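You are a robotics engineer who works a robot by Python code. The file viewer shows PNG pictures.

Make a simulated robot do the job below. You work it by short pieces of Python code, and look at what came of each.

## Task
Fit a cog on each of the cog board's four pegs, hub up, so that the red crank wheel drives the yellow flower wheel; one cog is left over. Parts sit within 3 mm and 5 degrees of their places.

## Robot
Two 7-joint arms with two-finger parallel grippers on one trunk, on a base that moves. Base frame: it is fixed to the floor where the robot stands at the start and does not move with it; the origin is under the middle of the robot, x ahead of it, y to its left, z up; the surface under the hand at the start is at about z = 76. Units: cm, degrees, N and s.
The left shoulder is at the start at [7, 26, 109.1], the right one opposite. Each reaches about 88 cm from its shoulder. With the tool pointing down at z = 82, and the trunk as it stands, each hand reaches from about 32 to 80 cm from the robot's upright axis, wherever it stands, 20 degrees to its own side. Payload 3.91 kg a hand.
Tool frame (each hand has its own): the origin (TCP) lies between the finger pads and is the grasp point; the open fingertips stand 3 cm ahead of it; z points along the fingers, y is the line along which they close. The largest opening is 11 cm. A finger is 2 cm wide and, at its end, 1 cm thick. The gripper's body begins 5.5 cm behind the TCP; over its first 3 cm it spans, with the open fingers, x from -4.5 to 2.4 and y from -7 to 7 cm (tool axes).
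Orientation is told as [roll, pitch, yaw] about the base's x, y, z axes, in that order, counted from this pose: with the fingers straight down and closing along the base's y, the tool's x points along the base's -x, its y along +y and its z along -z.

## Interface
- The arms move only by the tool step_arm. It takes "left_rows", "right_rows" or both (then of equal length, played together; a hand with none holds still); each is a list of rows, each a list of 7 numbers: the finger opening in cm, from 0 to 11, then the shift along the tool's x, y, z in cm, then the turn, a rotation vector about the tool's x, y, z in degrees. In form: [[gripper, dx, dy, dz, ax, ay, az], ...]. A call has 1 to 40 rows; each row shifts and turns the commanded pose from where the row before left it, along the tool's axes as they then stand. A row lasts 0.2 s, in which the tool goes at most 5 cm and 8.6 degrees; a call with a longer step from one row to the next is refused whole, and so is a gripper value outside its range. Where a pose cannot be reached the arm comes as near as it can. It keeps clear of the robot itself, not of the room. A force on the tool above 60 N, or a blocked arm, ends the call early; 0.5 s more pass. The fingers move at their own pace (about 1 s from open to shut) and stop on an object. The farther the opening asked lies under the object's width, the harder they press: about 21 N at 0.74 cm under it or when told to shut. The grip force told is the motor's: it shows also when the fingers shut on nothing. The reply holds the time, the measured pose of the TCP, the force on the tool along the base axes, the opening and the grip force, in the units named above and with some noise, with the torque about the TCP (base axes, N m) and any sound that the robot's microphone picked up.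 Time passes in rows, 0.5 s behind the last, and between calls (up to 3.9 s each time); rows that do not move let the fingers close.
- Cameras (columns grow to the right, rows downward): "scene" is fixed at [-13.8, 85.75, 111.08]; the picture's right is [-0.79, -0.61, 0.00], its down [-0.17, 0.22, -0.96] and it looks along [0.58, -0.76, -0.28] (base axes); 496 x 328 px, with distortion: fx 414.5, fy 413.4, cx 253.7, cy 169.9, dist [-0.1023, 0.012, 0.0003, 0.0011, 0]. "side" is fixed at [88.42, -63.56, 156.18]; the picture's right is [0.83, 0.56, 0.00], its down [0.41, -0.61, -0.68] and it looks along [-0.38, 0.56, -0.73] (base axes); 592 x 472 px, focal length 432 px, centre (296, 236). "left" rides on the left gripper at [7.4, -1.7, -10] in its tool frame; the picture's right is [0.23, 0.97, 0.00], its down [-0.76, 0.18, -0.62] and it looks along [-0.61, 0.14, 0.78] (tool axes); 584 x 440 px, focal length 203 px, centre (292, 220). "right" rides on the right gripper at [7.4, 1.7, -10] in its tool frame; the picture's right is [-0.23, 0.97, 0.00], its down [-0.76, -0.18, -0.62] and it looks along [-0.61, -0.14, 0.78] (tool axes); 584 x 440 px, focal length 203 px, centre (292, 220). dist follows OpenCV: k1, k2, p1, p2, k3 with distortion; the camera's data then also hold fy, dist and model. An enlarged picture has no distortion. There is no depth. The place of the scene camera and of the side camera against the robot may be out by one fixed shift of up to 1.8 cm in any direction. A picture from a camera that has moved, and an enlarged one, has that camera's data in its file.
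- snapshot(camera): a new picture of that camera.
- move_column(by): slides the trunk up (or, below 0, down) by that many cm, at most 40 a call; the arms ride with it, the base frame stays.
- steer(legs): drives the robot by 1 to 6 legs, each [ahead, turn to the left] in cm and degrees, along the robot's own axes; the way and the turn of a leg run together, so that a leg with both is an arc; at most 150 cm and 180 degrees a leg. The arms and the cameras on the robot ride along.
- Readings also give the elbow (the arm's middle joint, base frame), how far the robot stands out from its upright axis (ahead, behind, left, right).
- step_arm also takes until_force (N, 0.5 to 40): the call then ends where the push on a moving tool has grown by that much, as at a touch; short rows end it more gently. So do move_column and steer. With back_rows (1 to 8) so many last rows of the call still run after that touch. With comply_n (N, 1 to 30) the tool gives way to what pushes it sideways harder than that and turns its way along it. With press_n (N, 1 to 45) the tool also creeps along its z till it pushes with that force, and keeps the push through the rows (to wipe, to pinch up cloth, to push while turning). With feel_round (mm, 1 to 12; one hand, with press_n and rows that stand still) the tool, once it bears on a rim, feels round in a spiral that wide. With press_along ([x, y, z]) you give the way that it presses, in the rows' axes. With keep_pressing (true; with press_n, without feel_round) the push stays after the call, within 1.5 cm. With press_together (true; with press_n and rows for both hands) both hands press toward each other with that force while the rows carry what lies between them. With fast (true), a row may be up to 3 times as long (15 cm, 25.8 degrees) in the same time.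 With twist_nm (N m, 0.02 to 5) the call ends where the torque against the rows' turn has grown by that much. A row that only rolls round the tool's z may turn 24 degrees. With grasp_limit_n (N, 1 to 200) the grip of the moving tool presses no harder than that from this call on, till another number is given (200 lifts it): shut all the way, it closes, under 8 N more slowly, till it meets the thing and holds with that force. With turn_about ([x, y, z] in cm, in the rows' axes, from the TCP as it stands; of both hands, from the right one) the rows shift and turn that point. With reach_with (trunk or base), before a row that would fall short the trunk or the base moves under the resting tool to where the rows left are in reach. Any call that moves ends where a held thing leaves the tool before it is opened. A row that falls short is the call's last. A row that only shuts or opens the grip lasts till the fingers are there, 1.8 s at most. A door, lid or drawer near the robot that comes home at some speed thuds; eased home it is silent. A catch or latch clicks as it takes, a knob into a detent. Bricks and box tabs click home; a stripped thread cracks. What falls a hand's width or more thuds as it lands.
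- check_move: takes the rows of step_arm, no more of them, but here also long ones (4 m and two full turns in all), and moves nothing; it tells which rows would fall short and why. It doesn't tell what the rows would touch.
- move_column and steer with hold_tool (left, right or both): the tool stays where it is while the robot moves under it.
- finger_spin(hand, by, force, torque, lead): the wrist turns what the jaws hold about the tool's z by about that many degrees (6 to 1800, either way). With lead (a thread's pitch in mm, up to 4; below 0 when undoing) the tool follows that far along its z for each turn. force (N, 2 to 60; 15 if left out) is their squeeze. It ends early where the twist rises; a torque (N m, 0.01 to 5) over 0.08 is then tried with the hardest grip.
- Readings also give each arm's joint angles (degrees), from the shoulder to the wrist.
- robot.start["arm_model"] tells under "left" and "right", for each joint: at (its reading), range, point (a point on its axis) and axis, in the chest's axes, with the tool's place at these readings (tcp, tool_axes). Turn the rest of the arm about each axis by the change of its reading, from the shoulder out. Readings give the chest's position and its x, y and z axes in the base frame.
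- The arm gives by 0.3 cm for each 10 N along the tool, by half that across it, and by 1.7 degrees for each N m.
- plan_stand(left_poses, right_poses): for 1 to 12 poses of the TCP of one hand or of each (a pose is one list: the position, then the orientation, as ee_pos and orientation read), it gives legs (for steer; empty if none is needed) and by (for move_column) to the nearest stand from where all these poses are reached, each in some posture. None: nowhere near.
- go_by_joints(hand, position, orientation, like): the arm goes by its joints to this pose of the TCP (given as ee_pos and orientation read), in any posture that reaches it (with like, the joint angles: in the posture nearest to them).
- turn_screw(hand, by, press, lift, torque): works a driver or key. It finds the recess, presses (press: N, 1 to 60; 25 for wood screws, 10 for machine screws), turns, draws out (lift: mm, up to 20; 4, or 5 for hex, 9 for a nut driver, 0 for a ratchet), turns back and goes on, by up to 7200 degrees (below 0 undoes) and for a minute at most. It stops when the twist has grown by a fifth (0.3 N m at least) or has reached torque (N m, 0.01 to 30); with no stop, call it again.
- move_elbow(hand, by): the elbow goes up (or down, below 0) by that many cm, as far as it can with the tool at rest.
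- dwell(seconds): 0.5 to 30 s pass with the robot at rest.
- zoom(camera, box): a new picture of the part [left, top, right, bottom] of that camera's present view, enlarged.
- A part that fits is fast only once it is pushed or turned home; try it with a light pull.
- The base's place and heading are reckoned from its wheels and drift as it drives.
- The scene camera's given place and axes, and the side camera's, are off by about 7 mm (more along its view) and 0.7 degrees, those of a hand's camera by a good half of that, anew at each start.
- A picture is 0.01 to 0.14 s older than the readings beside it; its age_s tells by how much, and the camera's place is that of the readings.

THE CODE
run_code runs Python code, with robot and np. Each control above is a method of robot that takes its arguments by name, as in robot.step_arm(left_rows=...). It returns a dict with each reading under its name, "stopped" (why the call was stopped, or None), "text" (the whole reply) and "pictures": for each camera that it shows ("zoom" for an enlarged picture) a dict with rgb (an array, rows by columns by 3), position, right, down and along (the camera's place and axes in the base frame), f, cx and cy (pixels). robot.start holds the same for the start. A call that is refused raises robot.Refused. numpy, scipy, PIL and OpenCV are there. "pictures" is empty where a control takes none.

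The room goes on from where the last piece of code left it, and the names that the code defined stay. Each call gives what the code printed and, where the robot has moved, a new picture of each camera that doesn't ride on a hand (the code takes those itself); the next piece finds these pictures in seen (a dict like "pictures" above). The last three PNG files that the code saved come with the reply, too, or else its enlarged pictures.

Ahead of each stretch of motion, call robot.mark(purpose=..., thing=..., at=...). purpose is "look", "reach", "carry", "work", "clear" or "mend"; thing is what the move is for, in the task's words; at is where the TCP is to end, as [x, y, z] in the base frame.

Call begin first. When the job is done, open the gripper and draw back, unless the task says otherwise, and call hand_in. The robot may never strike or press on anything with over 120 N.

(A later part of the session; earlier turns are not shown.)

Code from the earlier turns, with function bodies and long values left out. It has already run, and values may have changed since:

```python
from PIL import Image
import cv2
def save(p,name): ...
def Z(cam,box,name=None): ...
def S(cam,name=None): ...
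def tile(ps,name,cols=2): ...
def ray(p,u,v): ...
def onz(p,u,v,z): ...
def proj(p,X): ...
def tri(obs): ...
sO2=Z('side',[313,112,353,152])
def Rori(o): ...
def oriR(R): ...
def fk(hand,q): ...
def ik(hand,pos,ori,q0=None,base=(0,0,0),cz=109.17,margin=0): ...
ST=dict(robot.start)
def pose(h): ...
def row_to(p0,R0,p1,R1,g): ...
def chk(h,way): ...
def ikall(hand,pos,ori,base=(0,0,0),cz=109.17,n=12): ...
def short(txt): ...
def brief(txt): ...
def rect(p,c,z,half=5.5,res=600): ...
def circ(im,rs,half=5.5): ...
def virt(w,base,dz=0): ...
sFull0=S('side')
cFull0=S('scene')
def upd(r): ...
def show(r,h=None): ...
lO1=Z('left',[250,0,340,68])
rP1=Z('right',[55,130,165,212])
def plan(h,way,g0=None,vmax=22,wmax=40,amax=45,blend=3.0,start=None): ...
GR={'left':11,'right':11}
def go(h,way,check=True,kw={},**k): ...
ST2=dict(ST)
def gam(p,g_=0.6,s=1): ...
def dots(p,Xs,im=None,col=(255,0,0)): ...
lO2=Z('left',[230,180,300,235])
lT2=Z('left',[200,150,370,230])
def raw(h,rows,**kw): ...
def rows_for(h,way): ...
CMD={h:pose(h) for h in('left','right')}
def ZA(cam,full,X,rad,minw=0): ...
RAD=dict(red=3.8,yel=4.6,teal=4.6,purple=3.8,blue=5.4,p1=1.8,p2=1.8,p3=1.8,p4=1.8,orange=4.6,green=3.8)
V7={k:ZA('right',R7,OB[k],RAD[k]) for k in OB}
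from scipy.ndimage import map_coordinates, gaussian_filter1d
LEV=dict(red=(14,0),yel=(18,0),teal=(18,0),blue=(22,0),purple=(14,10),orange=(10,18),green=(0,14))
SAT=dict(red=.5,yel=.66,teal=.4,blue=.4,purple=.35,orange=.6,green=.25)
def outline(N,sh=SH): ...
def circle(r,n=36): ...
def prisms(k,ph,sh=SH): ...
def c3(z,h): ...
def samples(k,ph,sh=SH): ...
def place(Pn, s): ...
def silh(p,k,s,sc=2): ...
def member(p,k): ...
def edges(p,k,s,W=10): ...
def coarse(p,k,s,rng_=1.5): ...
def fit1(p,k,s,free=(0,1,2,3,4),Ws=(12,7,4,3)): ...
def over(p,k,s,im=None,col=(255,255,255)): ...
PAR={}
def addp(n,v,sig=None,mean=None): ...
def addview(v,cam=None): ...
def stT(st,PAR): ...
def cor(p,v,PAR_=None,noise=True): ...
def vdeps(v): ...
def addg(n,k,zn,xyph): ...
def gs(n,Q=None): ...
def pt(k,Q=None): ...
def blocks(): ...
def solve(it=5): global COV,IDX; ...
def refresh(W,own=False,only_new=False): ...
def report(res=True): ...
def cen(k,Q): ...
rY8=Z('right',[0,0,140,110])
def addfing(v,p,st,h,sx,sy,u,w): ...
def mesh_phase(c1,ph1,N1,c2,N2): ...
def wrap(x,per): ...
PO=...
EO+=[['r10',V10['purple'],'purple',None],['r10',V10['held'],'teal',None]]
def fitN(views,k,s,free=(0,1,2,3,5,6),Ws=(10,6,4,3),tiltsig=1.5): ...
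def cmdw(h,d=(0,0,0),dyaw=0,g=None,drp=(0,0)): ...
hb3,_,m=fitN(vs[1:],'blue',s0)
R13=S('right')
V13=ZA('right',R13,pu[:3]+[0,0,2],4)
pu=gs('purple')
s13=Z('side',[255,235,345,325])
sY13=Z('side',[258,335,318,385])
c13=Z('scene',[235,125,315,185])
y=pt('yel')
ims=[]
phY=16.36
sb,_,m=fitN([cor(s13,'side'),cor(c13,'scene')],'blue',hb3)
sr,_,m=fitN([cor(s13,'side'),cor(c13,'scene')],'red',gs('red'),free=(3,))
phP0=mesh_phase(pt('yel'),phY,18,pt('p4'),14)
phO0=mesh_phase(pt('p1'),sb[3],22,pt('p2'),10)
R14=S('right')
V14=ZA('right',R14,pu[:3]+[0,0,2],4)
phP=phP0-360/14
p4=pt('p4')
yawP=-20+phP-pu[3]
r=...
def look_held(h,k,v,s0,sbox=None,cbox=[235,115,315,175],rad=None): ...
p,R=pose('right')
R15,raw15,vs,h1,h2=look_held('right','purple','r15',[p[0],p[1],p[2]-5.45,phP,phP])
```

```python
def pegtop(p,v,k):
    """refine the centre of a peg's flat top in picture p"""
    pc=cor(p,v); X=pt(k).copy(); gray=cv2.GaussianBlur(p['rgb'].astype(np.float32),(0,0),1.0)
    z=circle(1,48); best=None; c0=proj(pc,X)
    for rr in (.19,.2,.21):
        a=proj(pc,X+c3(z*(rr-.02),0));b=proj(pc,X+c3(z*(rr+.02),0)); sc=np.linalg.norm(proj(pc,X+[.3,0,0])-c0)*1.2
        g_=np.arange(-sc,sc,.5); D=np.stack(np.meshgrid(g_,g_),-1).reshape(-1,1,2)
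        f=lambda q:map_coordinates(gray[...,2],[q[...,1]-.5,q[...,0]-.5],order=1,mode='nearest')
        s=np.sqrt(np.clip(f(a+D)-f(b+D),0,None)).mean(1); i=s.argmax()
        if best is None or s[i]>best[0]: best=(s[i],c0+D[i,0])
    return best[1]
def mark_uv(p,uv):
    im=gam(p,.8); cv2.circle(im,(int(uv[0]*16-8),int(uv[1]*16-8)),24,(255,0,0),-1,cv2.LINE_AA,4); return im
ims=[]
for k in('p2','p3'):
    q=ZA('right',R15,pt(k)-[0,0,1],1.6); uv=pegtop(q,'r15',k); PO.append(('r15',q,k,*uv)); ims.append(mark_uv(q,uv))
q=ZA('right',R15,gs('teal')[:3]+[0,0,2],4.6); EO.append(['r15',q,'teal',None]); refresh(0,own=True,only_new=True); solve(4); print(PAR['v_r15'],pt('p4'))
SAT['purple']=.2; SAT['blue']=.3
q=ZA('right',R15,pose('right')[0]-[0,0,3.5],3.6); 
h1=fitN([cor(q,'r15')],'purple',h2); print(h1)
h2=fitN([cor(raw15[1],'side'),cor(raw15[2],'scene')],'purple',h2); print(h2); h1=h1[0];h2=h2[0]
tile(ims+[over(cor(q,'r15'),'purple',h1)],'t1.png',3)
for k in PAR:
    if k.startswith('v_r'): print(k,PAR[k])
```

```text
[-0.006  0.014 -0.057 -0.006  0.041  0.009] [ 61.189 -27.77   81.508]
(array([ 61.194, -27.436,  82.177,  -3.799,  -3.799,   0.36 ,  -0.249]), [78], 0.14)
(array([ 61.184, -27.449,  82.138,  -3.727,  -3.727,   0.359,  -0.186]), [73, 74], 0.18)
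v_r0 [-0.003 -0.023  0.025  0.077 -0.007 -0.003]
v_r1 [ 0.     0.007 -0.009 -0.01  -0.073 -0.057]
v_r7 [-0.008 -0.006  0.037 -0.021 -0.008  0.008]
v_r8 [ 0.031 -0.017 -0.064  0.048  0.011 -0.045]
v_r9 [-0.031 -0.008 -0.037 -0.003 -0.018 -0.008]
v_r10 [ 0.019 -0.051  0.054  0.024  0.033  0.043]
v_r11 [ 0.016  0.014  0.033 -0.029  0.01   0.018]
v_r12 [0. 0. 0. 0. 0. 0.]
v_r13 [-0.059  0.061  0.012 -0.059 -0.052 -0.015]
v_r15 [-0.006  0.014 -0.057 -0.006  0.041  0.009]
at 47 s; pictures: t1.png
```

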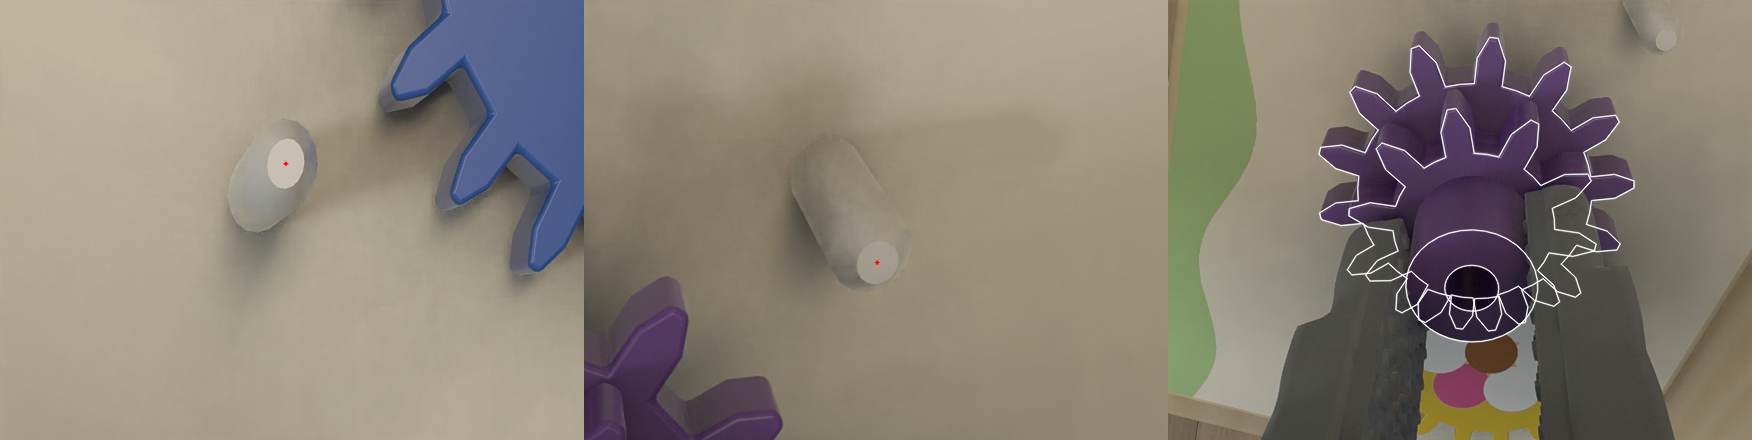

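```python
hp=(h1+h2)/2; p4=pt('p4'); d=(p4[:2]-hp[:2])*0.9; dz=78.26-hp[2]
r=go('right',[cmdw('right',[d[0],d[1],-.25]),cmdw('right',[d[0],d[1],dz-.1])],vmax=2.4,amax=3,blend=.1,kw=dict(until_force=8))
s0=hp.copy(); s0[:2]=p4[:2]; s0[2]=ST['right_ee_pos'][2]-5.47
R16,raw16,vs,h1,h2=look_held('right','purple','r16',s0); print('peg',p4)
tile([gam(q) for q in vs]+[R16],'t1.png')
```

```text
stopped: None t 49.7
right [61.22, -28.08, 83.7] [0.0, -0.1, -36.3] F [-0.6, -0.6, 0.0] T [0.03, 0.07, 0.0] open 2.03 17.9 q [113.8, 23.2, -122.7, 125.6, -59.0, 5.2, -113.4]
base [15.09, -27.61, 22.6] chest [14.9, -27.93, 109.24] {"right joints allow a turn about the tool's z of": [280.0, -60.0]}
hand (array([ 61.753, -28.272,  77.939,  -4.434,  -4.434,  -2.072,  -2.767]), [79], 0.47)
fixed (array([ 61.26 , -27.762,  78.223,  -3.6  ,  -3.6  ,  -0.002,  -0.403]), [44, 57], 0.38)
peg [ 61.189 -27.77   81.508]
at 50 s; pictures: scene, side, t1.png
```

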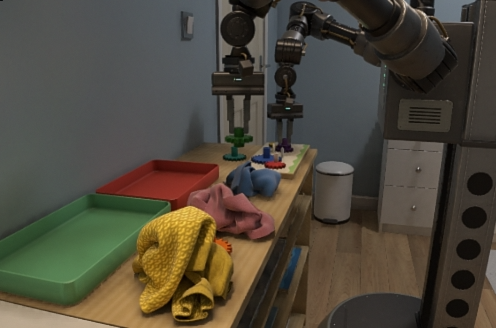

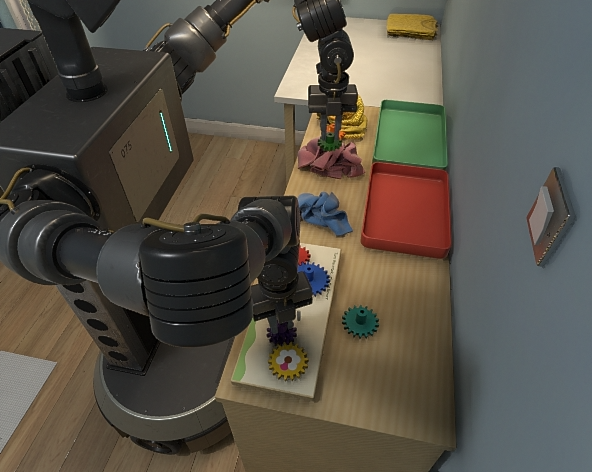

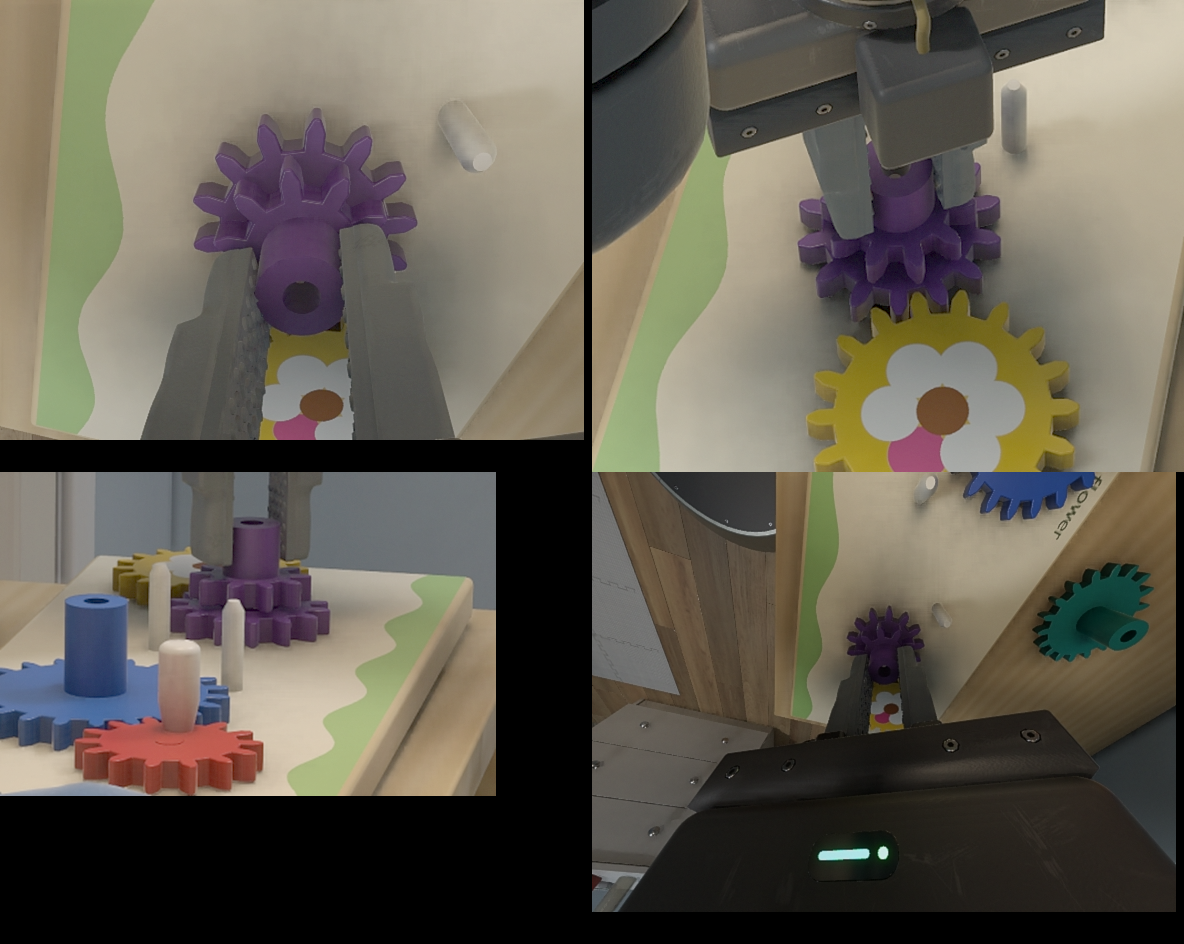

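```python
p,R=pose('left'); print(p,ST['left_orientation'],CMD['left'][0],oriR(CMD['left'][1]))
L17=S('left'); addview('l17','left'); a=ZA('left',L17,p-[0,0,3.5],3.8); s=ZA('side',sFull0,p-[1,0,4],6); c=ZA('scene',cFull0,p-[1,0,4],6)
vs=[cor(a,'l17'),cor(s,'side'),cor(c,'scene')]
s0=coarse(vs[0],'green',[p[0],p[1],p[2]-5.5,0,0]); s0[3]=s0[4]
g1=fitN(vs[:1],'green',s0); print(g1); g1=g1[0]
g2=fitN(vs[1:],'green',g1,Ws=(20,14,10,6,4,3)); print(g2); g2=g2[0]
tile([over(vs[0],'green',g1),over(vs[1],'green',g2),over(vs[2],'green',g2)],'t1.png',3)
gin=R.T@(g2[:3]-p); print('in tool',gin, R.T@(g1[:3]-p))
phG=mesh_phase(pt('p4'),-3.7,10,pt('p3'),14); yl=ST['left_orientation'][2]
print(phG,[round(yl+wrap(phG-g2[3],360/14)+k*360/14,1) for k in(-2,-1,0,1)])
print(ik('left',[62.3,-23.1,85],[0,0,-60],q0=ST['left_joint angles'],base=(15,-28,22.7)))
```

```text
[44.85 16.95 96.32] [-0.2, 0.1, -54.5] [44.83 16.77 96.06] [ -0.2   0.2 -54.5]
(array([44.603, 16.766, 90.4  , 17.579, 17.579,  0.418,  0.921]), [68], 0.12)
(array([45.004, 16.743, 90.339, 17.559, 17.559,  0.462,  0.438]), [82, 98], 0.3)
in tool [-0.269  0.026  5.981] [-0.016 -0.287  5.921]
18.975548087382975 [np.float64(-104.5), np.float64(-78.8), np.float64(-53.1), np.float64(-27.4)]
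(array([ 109.306,  -23.   , -113.602,   75.676,  -63.482,   24.702,
        108.088]), np.float64(0.00038722953245831485))
at 50 s; pictures: t1.png
```

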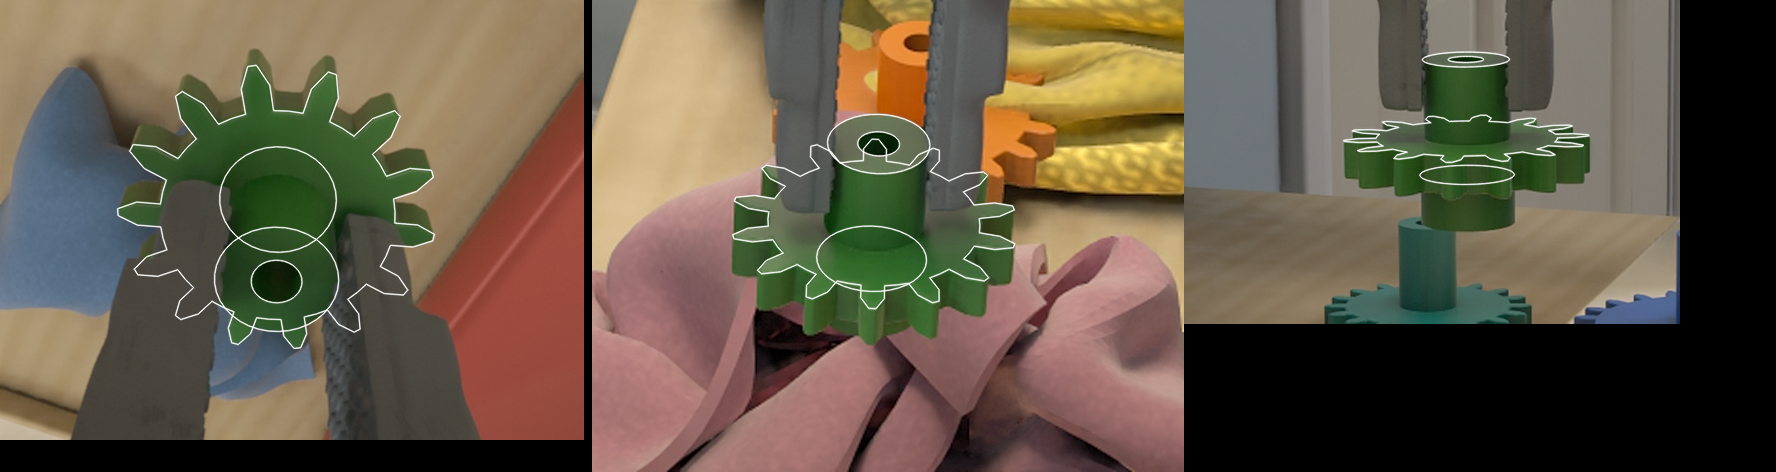

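```python
robot.mark(purpose='clear',thing='purple cog',at=[66,-52,95])
r=raw('right',[[3.0,0,0,0,0,0,0],[3.7,0,0,0,0,0,0]])
p3=pt('p3'); yawG=-53.1; Rg=Rori([-.5,-.2,yawG]); off=Rg@np.array([-.2,0.02,5.8]); tg=np.r_[p3[:2],82.4]-off; print(tg)
rr,endR,gR=plan('right',[cmdw('right',[0,0,6],g=4.2),[66,-52,95,0,0,-36,4.2]],vmax=18,amax=25,blend=2.5)
lr,endL,gL=plan('left',[[tg[0]-1.2,tg[1]+2.6,90.2,-.5,-.2,yawG,1.2],[*tg,-.5,-.2,yawG,1.2]],vmax=18,amax=20,blend=1.5)
n=len(rr)
t=robot.check_move(left_rows=[[1.2,0,0,0,0,0,0]]*n+lr+[[1.2,0,0,4.2,0,0,0]],right_rows=rr+[[4.2,0,0,0,0,0,0]]*(len(lr)+1))['text']; print(len(rr),len(lr),t)
if 'every row' in t:
    r=upd(robot.step_arm(right_rows=rr)); CMD['right']=endR;GR['right']=gR; show(r,'right')
    robot.mark(purpose='carry',thing='green cog',at=[tg[0],tg[1],84.1])
    r=upd(robot.step_arm(left_rows=lr)); CMD['left']=endL; show(r,'left')
    p,R=pose('left'); s0=np.r_[p+R@gin,phG,phG]
    L18,raw18,vs,h1,h2=look_held('left','green','l18',s0,rad=3.8); print('peg',p3,phG)
    tile([over(vs[0],'green',h1),over(vs[1],'green',h2),over(vs[2],'green',h2),L18],'t1.png')
```

```text
stopped: None t 50.7
right [61.27, -28.06, 83.67] [0.1, 0.2, -36.4] F [0.3, -0.1, 0.0] T [0.01, -0.01, -0.01] open 3.74 0.1 q [113.7, 23.2, -122.7, 125.5, -59.0, 5.2, -113.6]
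base [15.09, -27.61, 22.6] chest [14.92, -27.93, 109.24] {'left_mean force': [0.09, 0.36, -0.35], 'right_mean force': [-0.26, 0.07, -0.06], "right joints allow a turn about the tool's z of": [280.0, -60.0]}
[ 62.162 -22.884  88.199]
13 17 every row is in reach
stopped: None t 53.7
right [66.07, -51.91, 95.08] [0.3, 0.0, -35.9] F [1.0, 0.3, -0.2] T [0.01, -0.01, -0.01] open 4.22 0.0 q [143.2, 62.3, -132.5, 130.0, -80.6, 21.0, -150.8]
base [15.09, -27.61, 22.6] chest [14.91, -27.95, 109.29] {"right joints allow a turn about the tool's z of": [320.0, -20.0]}
stopped: None t 58.1
left [62.16, -22.89, 88.43] [-0.2, -0.5, -53.3] F [-1.3, -0.8, -0.5] T [-0.02, 0.01, -0.01] open 2.01 21.0 q [113.8, -21.6, -111.8, 77.4, -63.5, 28.2, 115.4]
base [15.09, -27.61, 22.6] chest [15.01, -27.87, 109.02] {"left joints allow a turn about the tool's z of": [10.0, -60.0]}
hand (array([ 61.84 , -22.947,  82.808,  18.45 ,  18.45 ,  -0.295,   0.747]), [94], 0.28)
fixed (array([ 62.261, -22.785,  82.642,  18.534,  18.534,   0.07 ,   0.319]), [101, 74], 0.26)
peg [ 62.27  -23.079  81.508] 18.975548087382975
at 58 s; pictures: scene, side, t1.png
```

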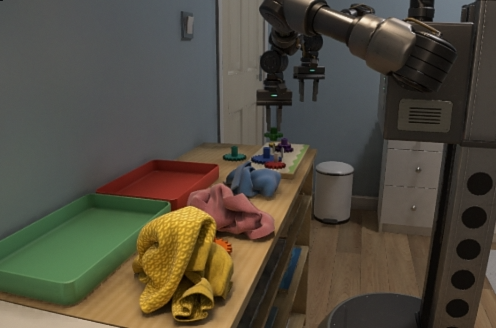

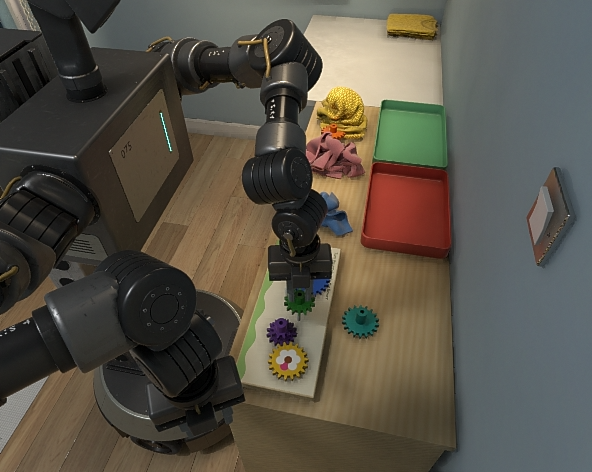

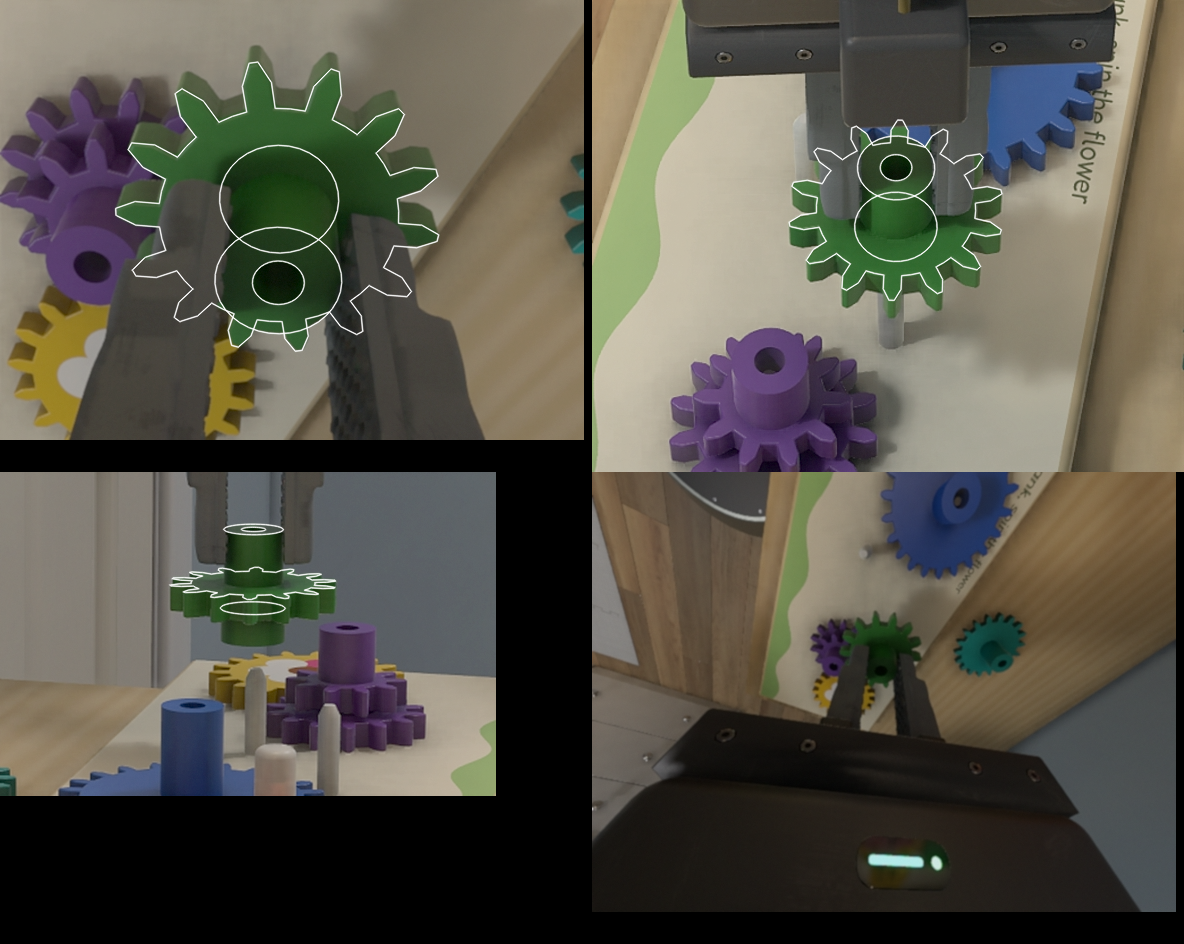

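```python
sP18=ZA('side',sFull0,[61.2,-27.8,80],4.5); sB18=ZA('side',sFull0,[58.6,-13.5,80],6)
sp,_,m=fitN([cor(sP18,'side'),cor(raw18[2],'scene')],'purple',[61.2,-27.77,78.25,-3.7,-3.7]); print('purple',sp,m)
addp('zc',78.25,1); addg('blue2','blue','zc',[sb[0],sb[1],sb[3]]); addg('purple2','purple','zc',[sp[0],sp[1],sp[3]])
q=ZA('left',L18,pt('p2')-[0,0,1],1.8); qt=ZA('left',L18,gs('teal')[:3]+[0,0,2],4.8); qb=Z('left',[280,0,440,120]); qp=ZA('left',L18,[61.2,-27.8,80],3.8)
EO+=[['l18',qt,'teal',None],['l18',qb,'blue2',None],['l18',qp,'purple2',None],['side',s13,'blue2',None],['scene',c13,'blue2',None],['side',sP18,'purple2',None],['scene',raw18[2],'purple2',None]]
addfing('l2',lT2,ST2,'left',1,-1,147,145);addfing('l2',lT2,ST2,'left',1,1,476,214);addfing('l2',lT2,ST2,'left',-1,1,445,286)
solve(3); refresh(0,own=True,only_new=True); solve(5)
uv=pegtop(q,'l18','p2'); PO.append(('l18',q,'p2',*uv)); refresh(3); solve(4); report(); print(PAR['v_l18'])
h1=fitN([cor(raw18[0],'l18')],'green',h2,Ws=(14,10,6,4,3));print(h1); h2=fitN([cor(raw18[1],'side'),cor(raw18[2],'scene')],'green',h2); print(h2); h1=h1[0];h2=h2[0]
tile([mark_uv(q,uv),over(cor(qt,'l18'),'teal',gs('teal')),over(cor(qb,'l18'),'blue',gs('blue2')),over(cor(qp,'l18'),'purple',gs('purple2'))],'t1.png')
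```

```text
purple [ 61.252 -27.774  78.215  -3.723  -3.723   0.077  -0.063] 0.19
cam_scene [-0.883 -0.018  0.167 -0.181  0.138 -0.108] +- [0.27 0.14 0.26 0.05 0.12 0.07]
cam_side [ 1.1    0.16   0.727  0.056 -0.567  0.099] +- [0.17 0.14 0.09 0.06 0.09 0.09]
cam_left [ 0.209  0.012  0.205 -0.027  0.136  0.155] +- [0.03 0.04 0.1  0.11 0.1  0.09]
cam_right [ 0.179  0.085 -0.219  0.232 -0.49  -0.877] +- [0.02 0.03 0.1  0.05 0.06 0.07]
st0 [ 0.697 -0.097 -0.677] +- [0.06 0.07 0.08]
st1 [ 0.802  0.437 -0.205] +- [0.07 0.07 0.08]
zt [76.236] +- [0.09]
zb [78.289] +- [0.09]
zp [81.505] +- [0.09]
sh [0.95  1.199 4.164 1.095 0.448 0.31  0.251] +- [0.01 0.01 0.01 0.   0.   0.   0.  ]
g_red [52.666 -9.409  9.233] +- [0.05 0.04 0.11]
g_teal [ 72.74  -15.553  18.051] +- [0.04 0.04 0.11]
g_blue [ 83.267 -27.696   4.16 ] +- [0.04 0.04 0.09]
g_purple [69.55  -1.752 12.375] +- [0.05 0.04 0.14]
pt_p1 [ 58.566 -13.54 ] +- [0.04 0.03]
pt_p2 [ 56.81  -19.698] +- [0.04 0.03]
pt_p3 [ 62.246 -23.094] +- [0.04 0.03]
pt_p4 [ 61.166 -27.785] +- [0.04 0.03]
pt_yel [ 65.844 -32.167  79.291] +- [0.04 0.04 0.09]
fing [0.954 0.122 3.001] +- [0.02 0.02 0.03]
zc [78.227] +- [0.09]
g_blue2 [ 58.508 -13.541  10.736] +- [0.04 0.04 0.11]
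g_purple2 [ 61.228 -27.799  -3.673] +- [0.04 0.04 0.2 ]
side:p1=0.2 side:p2=0.4 side:p3=0.2 side:p4=0.5 side:yel=0.5 r0:p1=0.8 r0:p2=0.8 r0:p3=1.1 r0:p4=0.2 r0:yel=1.0 scene:p1=0.2 scene:p2=0.3 scene:p3=0.2 scene:p4=0.2 scene:yel=0.7 r1:p1=0.4 r1:p2=0.2 r1:p3=0.7 r1:p4=0.5 r1:yel=0.3 r7:p1=0.5 r7:p2=0.2 r7:p3=0.1 r7:p4=0.2 r7:yel=0.1 r8:yel=0.5 r10:p1=0.4 r10:p2=0.4 r10:p3=0.7 r10:p4=0.1 r10:yel=0.2 r15:p2=0.4 r15:p3=0.2 l18:p2=0.2 r7:red=0.4 r7:teal=0.2 r7:blue=0.2 r7:purple=0.3 r1:purple=0.2 r1:red=0.3 r1:blue=0.2 side:purple=0.1 side:red=0.2 side:teal=0.1 side:blue=0.2 r0:red=0.5 r0:teal=0.2 r0:purple=0.1 scene:teal=0.2 scene:blue=0.2 scene:red=0.2 r8:blue=0.2 r9:blue=0.2 r10:purple=0.1 r10:teal=0.1 r11:red=0.7 r13:purple=0.2 r15:teal=0.2 l18:teal=0.2 l18:blue2=0.4 l18:purple2=0.1 side:blue2=0.2 scene:blue2=0.2 side:purple2=0.2 scene:purple2=0.2 dist=0.7 r8:fing=0.7 r8:fing=0.2 r8:fing=0.6 l2:fing=0.3 l2:fing=0.4 l2:fing=0.2
[ 0.067  0.037  0.004 -0.031  0.059  0.015]
(array([ 62.207, -22.804,  82.682,  18.446,  18.446,  -0.152,   0.505]), [94], 0.28)
(array([ 62.238, -22.804,  82.646,  18.536,  18.536,   0.04 ,   0.326]), [101, 73], 0.26)
at 58 s; pictures: t1.png
```

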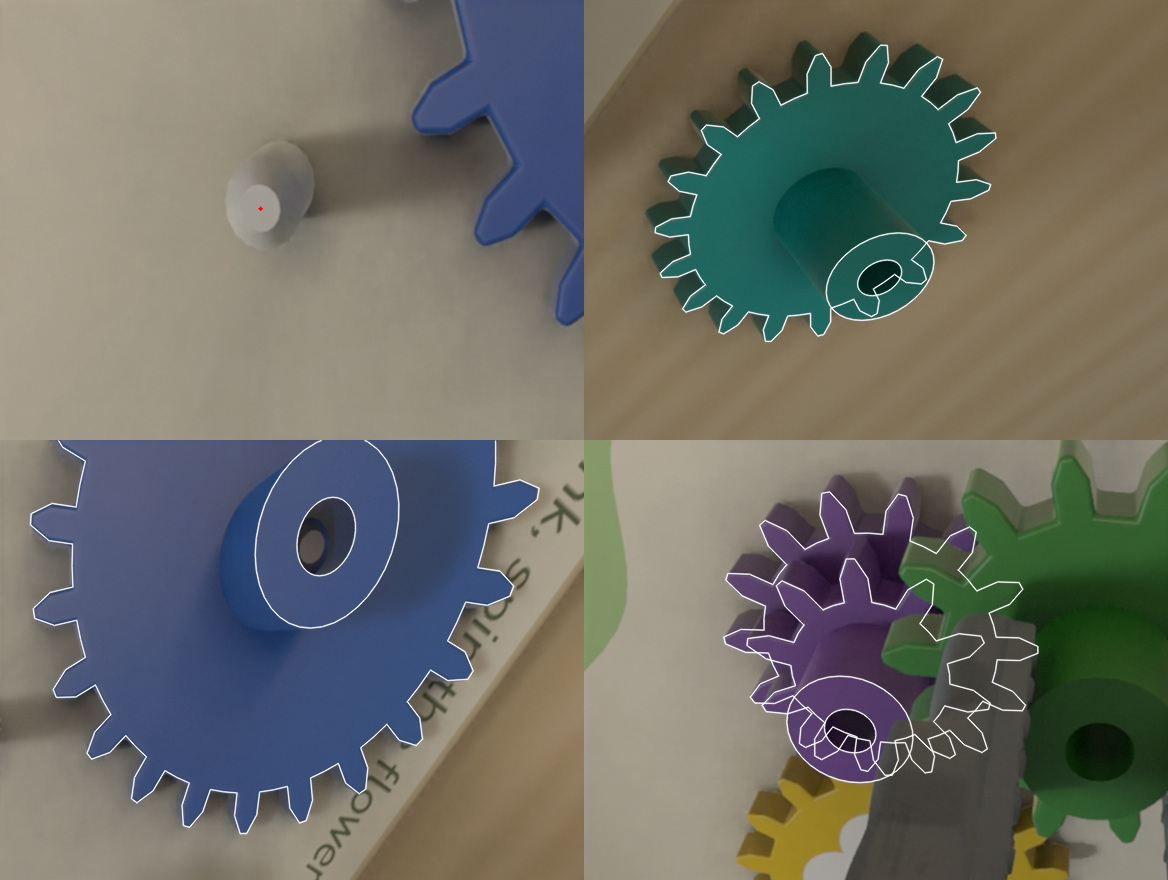

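```python
hg=(h1+h2)/2; p3=pt('p3'); g_p=gs('purple2'); g_b=gs('blue2')
phG=mesh_phase(g_p,g_p[3],10,p3,14); phO=mesh_phase(g_b,g_b[3],22,pt('p2'),10)+144; phG_o=mesh_phase(pt('p2'),phO,18,p3,14); want=phG+wrap(phG_o-phG,360/14)*0.3; print(phG,phO,phG_o,want,hg[3])
d=(p3[:2]-hg[:2])*0.9; dz=PAR['zc'][0]-hg[2]; dy=wrap(want-hg[3],360/14)
r=go('left',[cmdw('left',[d[0],d[1],-.45],dy),cmdw('left',[d[0],d[1],dz+.05],dy)],vmax=2.4,amax=3,blend=.1,kw=dict(until_force=8))
s0=hg.copy(); s0[:2]=p3[:2]; s0[2]=ST['left_ee_pos'][2]-5.78; s0[3:5]=want
L19,raw19,vs,h1,h2=look_held('left','green','l19',s0,rad=4.5); print('peg',p3)
tile([gam(q) for q in vs]+[L19],'t1.png')
```

```text
20.253305582908155 161.0492533514436 15.526450663325562 18.835249107033377 18.490831622311475
stopped: None t 61.4
left [62.09, -23.11, 84.08] [-0.3, -0.5, -52.9] F [0.6, 0.0, -0.2] T [0.04, -0.03, 0.02] open 2.01 20.7 q [109.2, -23.0, -115.2, 76.8, -60.8, 24.5, 116.8]
base [15.09, -27.61, 22.6] chest [14.98, -27.94, 109.16] {"left joints allow a turn about the tool's z of": [290.0, -60.0]}
hand (array([ 62.07 , -23.292,  78.197,  19.14 ,  19.14 ,  -0.046,   0.689]), [91], 0.23)
fixed (array([ 62.194, -23.104,  78.24 ,  19.122,  19.122,   0.066,   0.203]), [85, 55], 0.35)
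peg [ 62.246 -23.094  81.505]
at 61 s; pictures: scene, side, t1.png
```

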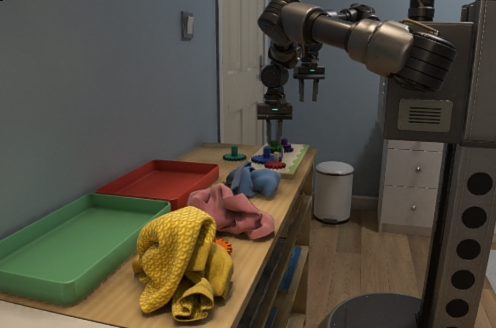

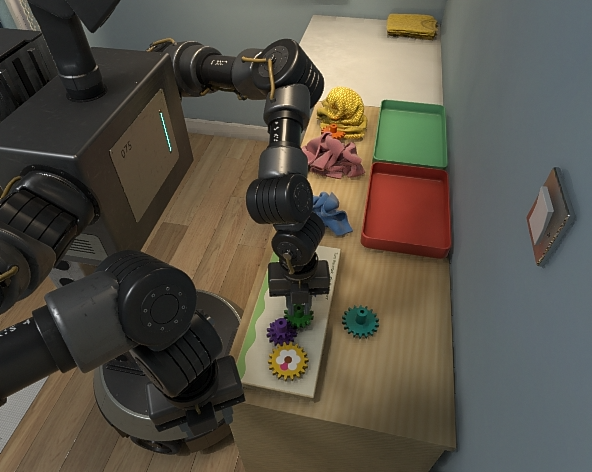

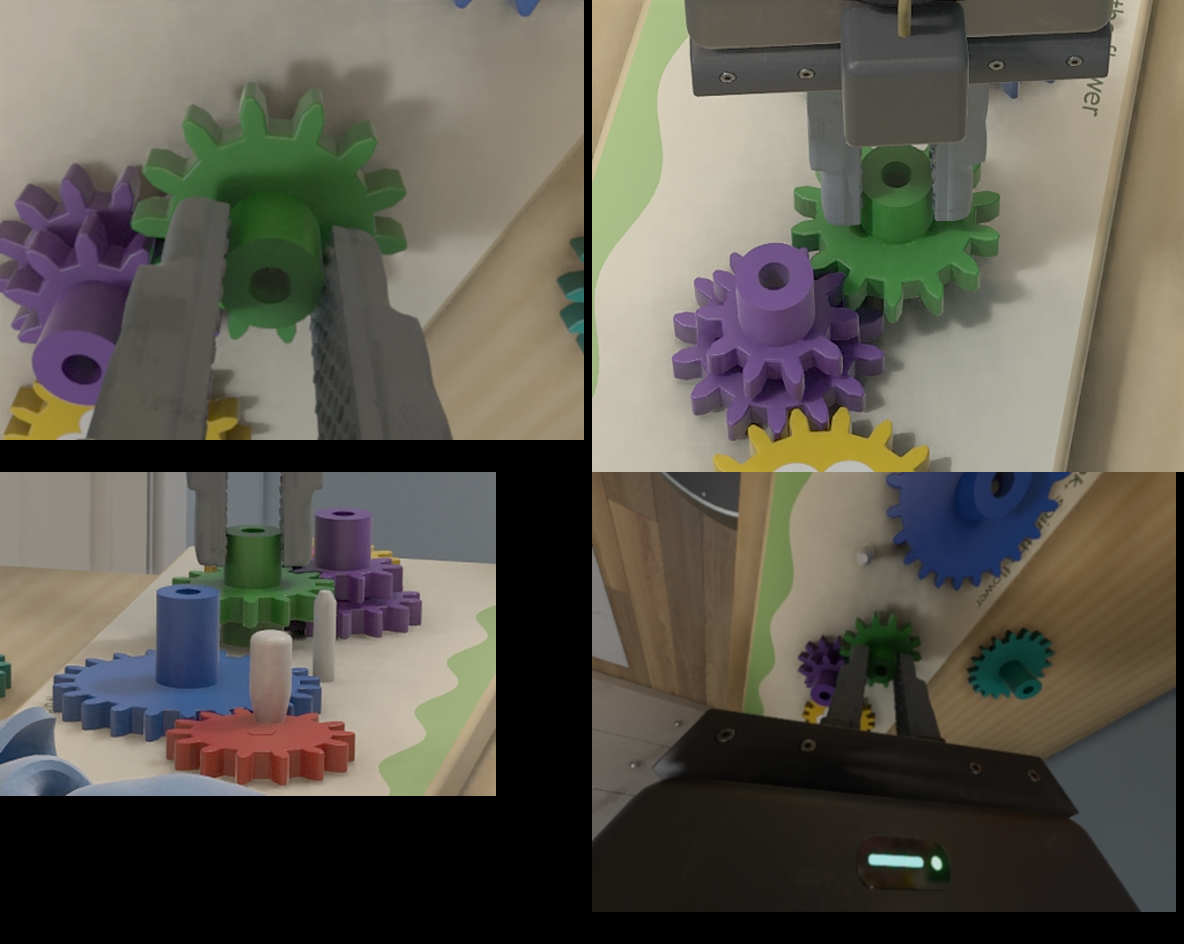

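```python
sO19=Z('side',[313,112,353,152]); cO19=Z('scene',[200,225,250,265])
s0=coarse(cor(lO1,'l1'),'orange',[33.4,39.7,76.2,0,0]); s0[3]=s0[4]; print(s0)
LEV['orange']=(0,18)
for vs in([cor(lO1,'l1'),cor(lO2,'l2')],[cor(sO19,'side'),cor(cO19,'scene')]):
    so,_,m=fitN(vs,'orange',s0,free=(0,1,2,3),Ws=(20,14,10,6,4,3)); print(so,_,m)
    if vs[0]['rgb'] is lO1['rgb']: ims=[over(q,'orange',so) for q in vs]; soL=so
    else: ims+=[over(q,'orange',so) for q in vs]
tile(ims,'t1.png')
print('pink top',tri([(cor(sO2,'side'),235,235),(cor(cFull0,'scene'),222,185)]))
way=[cmdw('left',[0,0,6],g=4.0),[53,-5,92,0,0,-58,4.2],[37,30.5,91,0,0,-67,4.2],[so[0],so[1],88.5,0,0,-67,4.2],[so[0],so[1],85,0,0,-67,4.2]]
rows,_,_=plan('left',way,vmax=22,amax=25,blend=2.5); print(len(rows),robot.check_move(left_rows=rows+[[4,0,0,3.3,0,0,0]])['text'])
```

```text
[33.212 39.975 76.2   17.5   17.5  ]
[33.213 40.055 76.25  16.724 16.724  0.     0.   ] [74, 71] 0.52
[33.319 39.779 76.234 16.53  16.53   0.     0.   ] [71, 14] 0.13
pink top (array([38.043, 29.457, 85.802]), [0.832, 0.832])
23 every row is in reach
at 61 s; pictures: scene, side, t1.png
```

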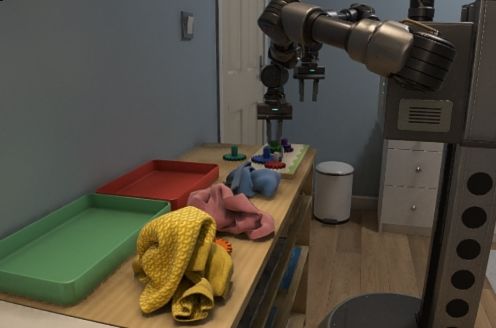

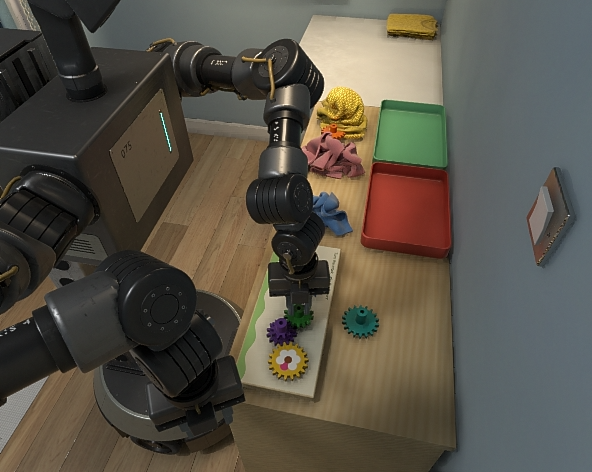

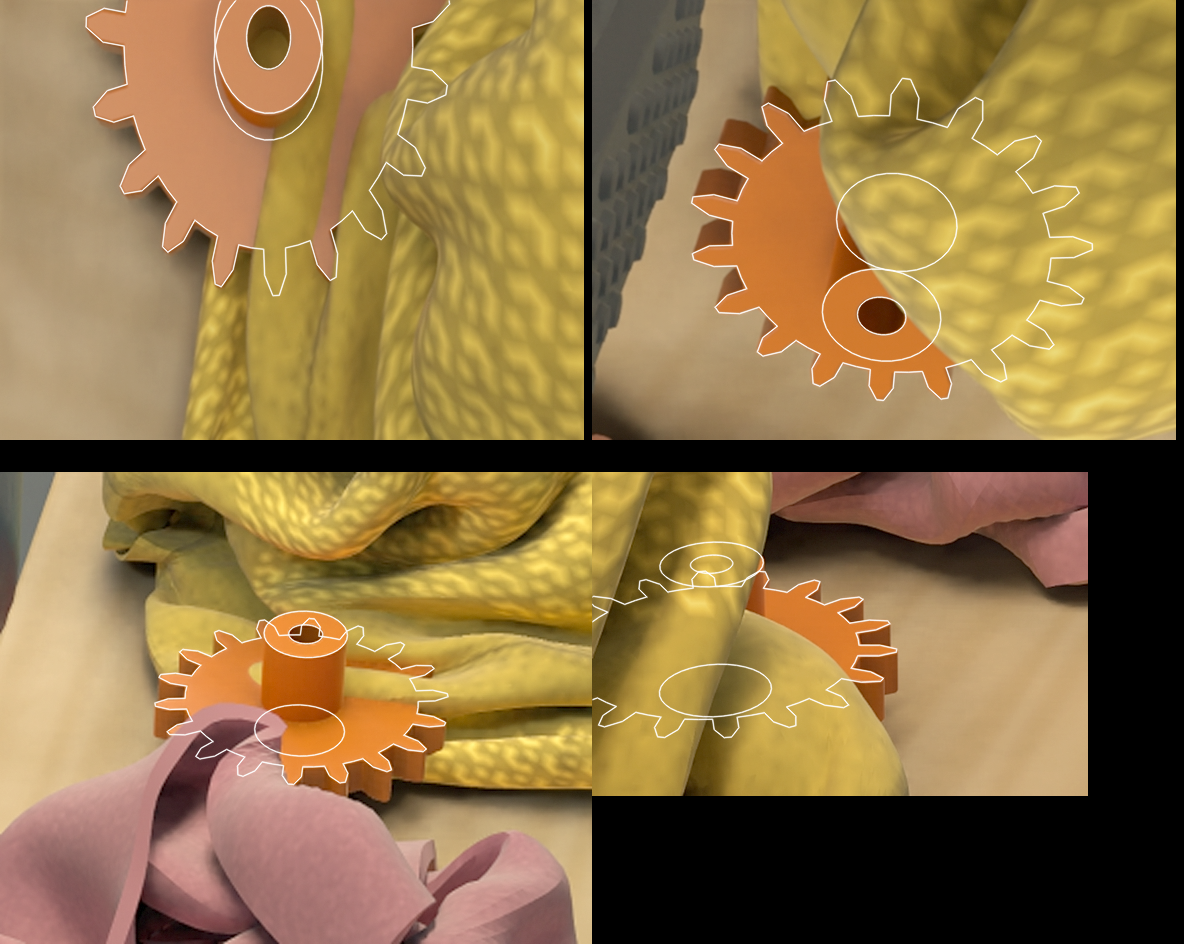

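```python
so=(so+soL)/2
robot.mark(purpose='clear',thing='green cog',at=[62.1,-23.1,90])
r=raw('left',[[3.0,0,0,0,0,0,0],[3.5,0,0,0,0,0,0]])
robot.mark(purpose='reach',thing='orange cog',at=[so[0],so[1],81.8])
way=[cmdw('left',[0,0,6],g=3.9),[53,-5,92,0,0,-58,4.2],[37,30.5,91,0,0,-67,4.2],[so[0],so[1],88.5,0,0,-67,4.2],[so[0],so[1],84.8,0,0,-67,4.2]]
r=go('left',way,vmax=22,amax=22,blend=2.5)
L20=S('left'); addview('l20','left'); p,R=pose('left'); o=ST['left_opening']/2+.12
tips=[p+R@np.array([x,s*o,3]) for x in(-.95,.95) for s in(-1,1)]
a=ZA('left',L20,so[:3]+[0,0,3],5); s=ZA('side',sFull0,so[:3]+[0,0,4],7); c=ZA('scene',cFull0,so[:3]+[0,0,5],7)
sG20=ZA('side',sFull0,[61.7,-25,80],6.5); sB20=ZA('side',sFull0,[57,-14,80],7); c20=Z('scene',[245,130,310,180])
tile([over(cor(a,'l20'),'orange',so),dots(cor(s,'side'),tips),dots(cor(c,'scene'),tips),sG20],'t1.png')
```

```text
stopped: None t 62.4
left [62.06, -23.09, 84.04] [-0.3, -0.4, -52.9] F [0.0, 0.4, -1.3] T [0.02, 0.0, 0.0] open 3.52 0.0 q [109.2, -23.0, -115.2, 76.9, -60.8, 24.4, 116.8]
base [15.09, -27.61, 22.6] chest [14.98, -27.94, 109.16] {'left_mean force': [-0.15, 0.35, 0.06], 'right_mean force': [0.11, 0.18, -0.15], "left joints allow a turn about the tool's z of": [290.0, -60.0]}
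stopped: None t 67.9
left [33.45, 39.81, 84.76] [-0.1, -0.1, -66.9] F [-0.9, -1.1, 0.4] T [0.01, 0.01, 0.01] open 4.18 0.1 q [128.2, 68.9, -139.6, 100.3, -74.7, 10.5, 27.5]
base [15.09, -27.61, 22.6] chest [14.96, -27.91, 109.15] {"left joints allow a turn about the tool's z of": [200.0, -140.0]}
at 68 s; pictures: scene, side, t1.png
```

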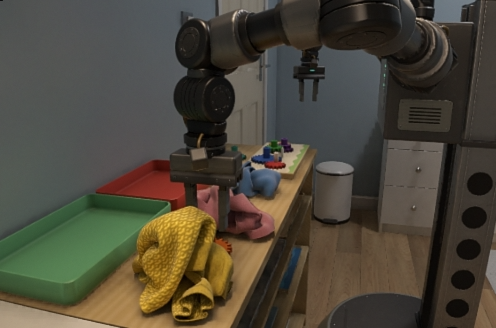

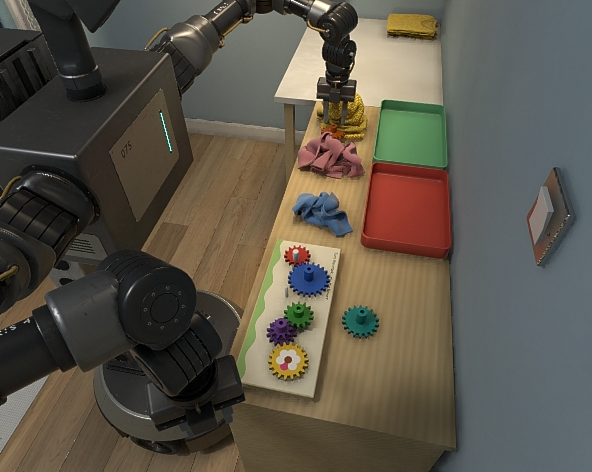

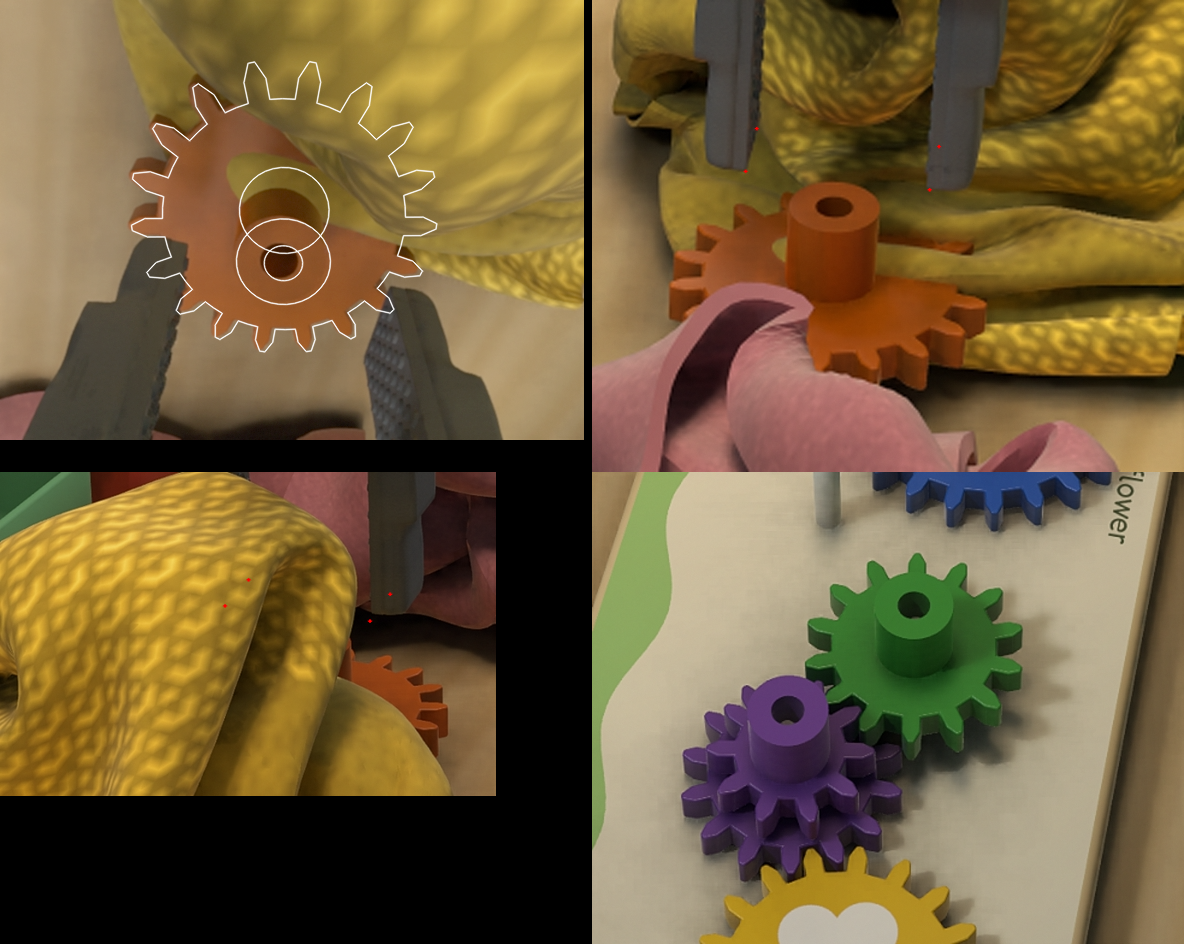

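```python
so2,_,m=fitN([cor(a,'l20')],'orange',so,free=(0,1,3)); print(so2,m)
tx=so2[:2]-0.5*(pose('left')[0]-CMD['left'][0])[:2]
r=go('left',[[tx[0],tx[1],81.85,0,0,-67,3.5]],vmax=6,amax=15,blend=1)
if r and not r['stopped'] and abs(r['left_force'][2])<3:
    r=raw('left',[[1.2,0,0,0,0,0,0],[1.2,0,0,0,0,0,0]])
    if 1.8<r['left_opening']<2.35:
        robot.mark(purpose='carry',thing='orange cog',at=[*pt('p2')[:2],83.8])
        r=go('left',[cmdw('left',[0.3,-.5,7]),[36,33,92,0,0,-67,1.2]],vmax=14,amax=22,blend=2)
L21=S('left'); addview('l21','left'); p,R=pose('left')
a=ZA('left',L21,p-[0,0,3.5],4.6); s=ZA('side',sFull0,p-[1,0,4],6); c=ZA('scene',cFull0,p-[1,.6,4.3],4.8)
vs=[cor(a,'l21'),cor(s,'side'),cor(c,'scene')]; raw21=[a,s,c]; ST21=dict(ST)
tile([gam(a),gam(s)],'t1.png'); Image.fromarray(gam(c,.6,2.4)).save('t2.png')
```

```text
[33.147 39.908 76.242 16.825 16.825  0.     0.   ] 0.26
stopped: None t 69.2
left [33.07, 39.92, 81.87] [0.0, -0.1, -67.0] F [0.4, 1.6, -0.2] T [-0.01, 0.01, -0.01] open 3.57 0.2 q [120.6, 70.6, -134.6, 99.3, -73.2, 7.2, 26.3]
base [15.09, -27.61, 22.6] chest [14.95, -27.94, 109.1] {"left joints allow a turn about the tool's z of": [200.0, -140.0]}
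stopped: None t 70.2
left [33.07, 39.93, 81.86] [0.0, -0.1, -67.0] F [0.0, -0.4, 0.9] T [0.02, 0.02, -0.02] open 2.06 17.9 q [120.6, 70.5, -134.6, 99.3, -73.2, 7.2, 26.3]
base [15.09, -27.61, 22.6] chest [14.94, -27.92, 109.1] {'left_mean force': [0.21, -0.15, 0.34], 'right_mean force': [0.02, -0.02, 0.06], "left joints allow a turn about the tool's z of": [200.0, -140.0]}
stopped: None t 72.5
left [36.0, 33.05, 92.01] [0.0, -0.1, -67.0] F [0.5, -0.7, -0.8] T [-0.03, 0.02, -0.01] open 2.02 18.1 q [135.5, 63.5, -134.0, 112.0, -81.3, 16.7, 42.6]
base [15.09, -27.61, 22.6] chest [15.01, -27.87, 108.9] {"left joints allow a turn about the tool's z of": [210.0, -130.0]}
at 73 s; pictures: scene, side, t1.png, t2.png
```

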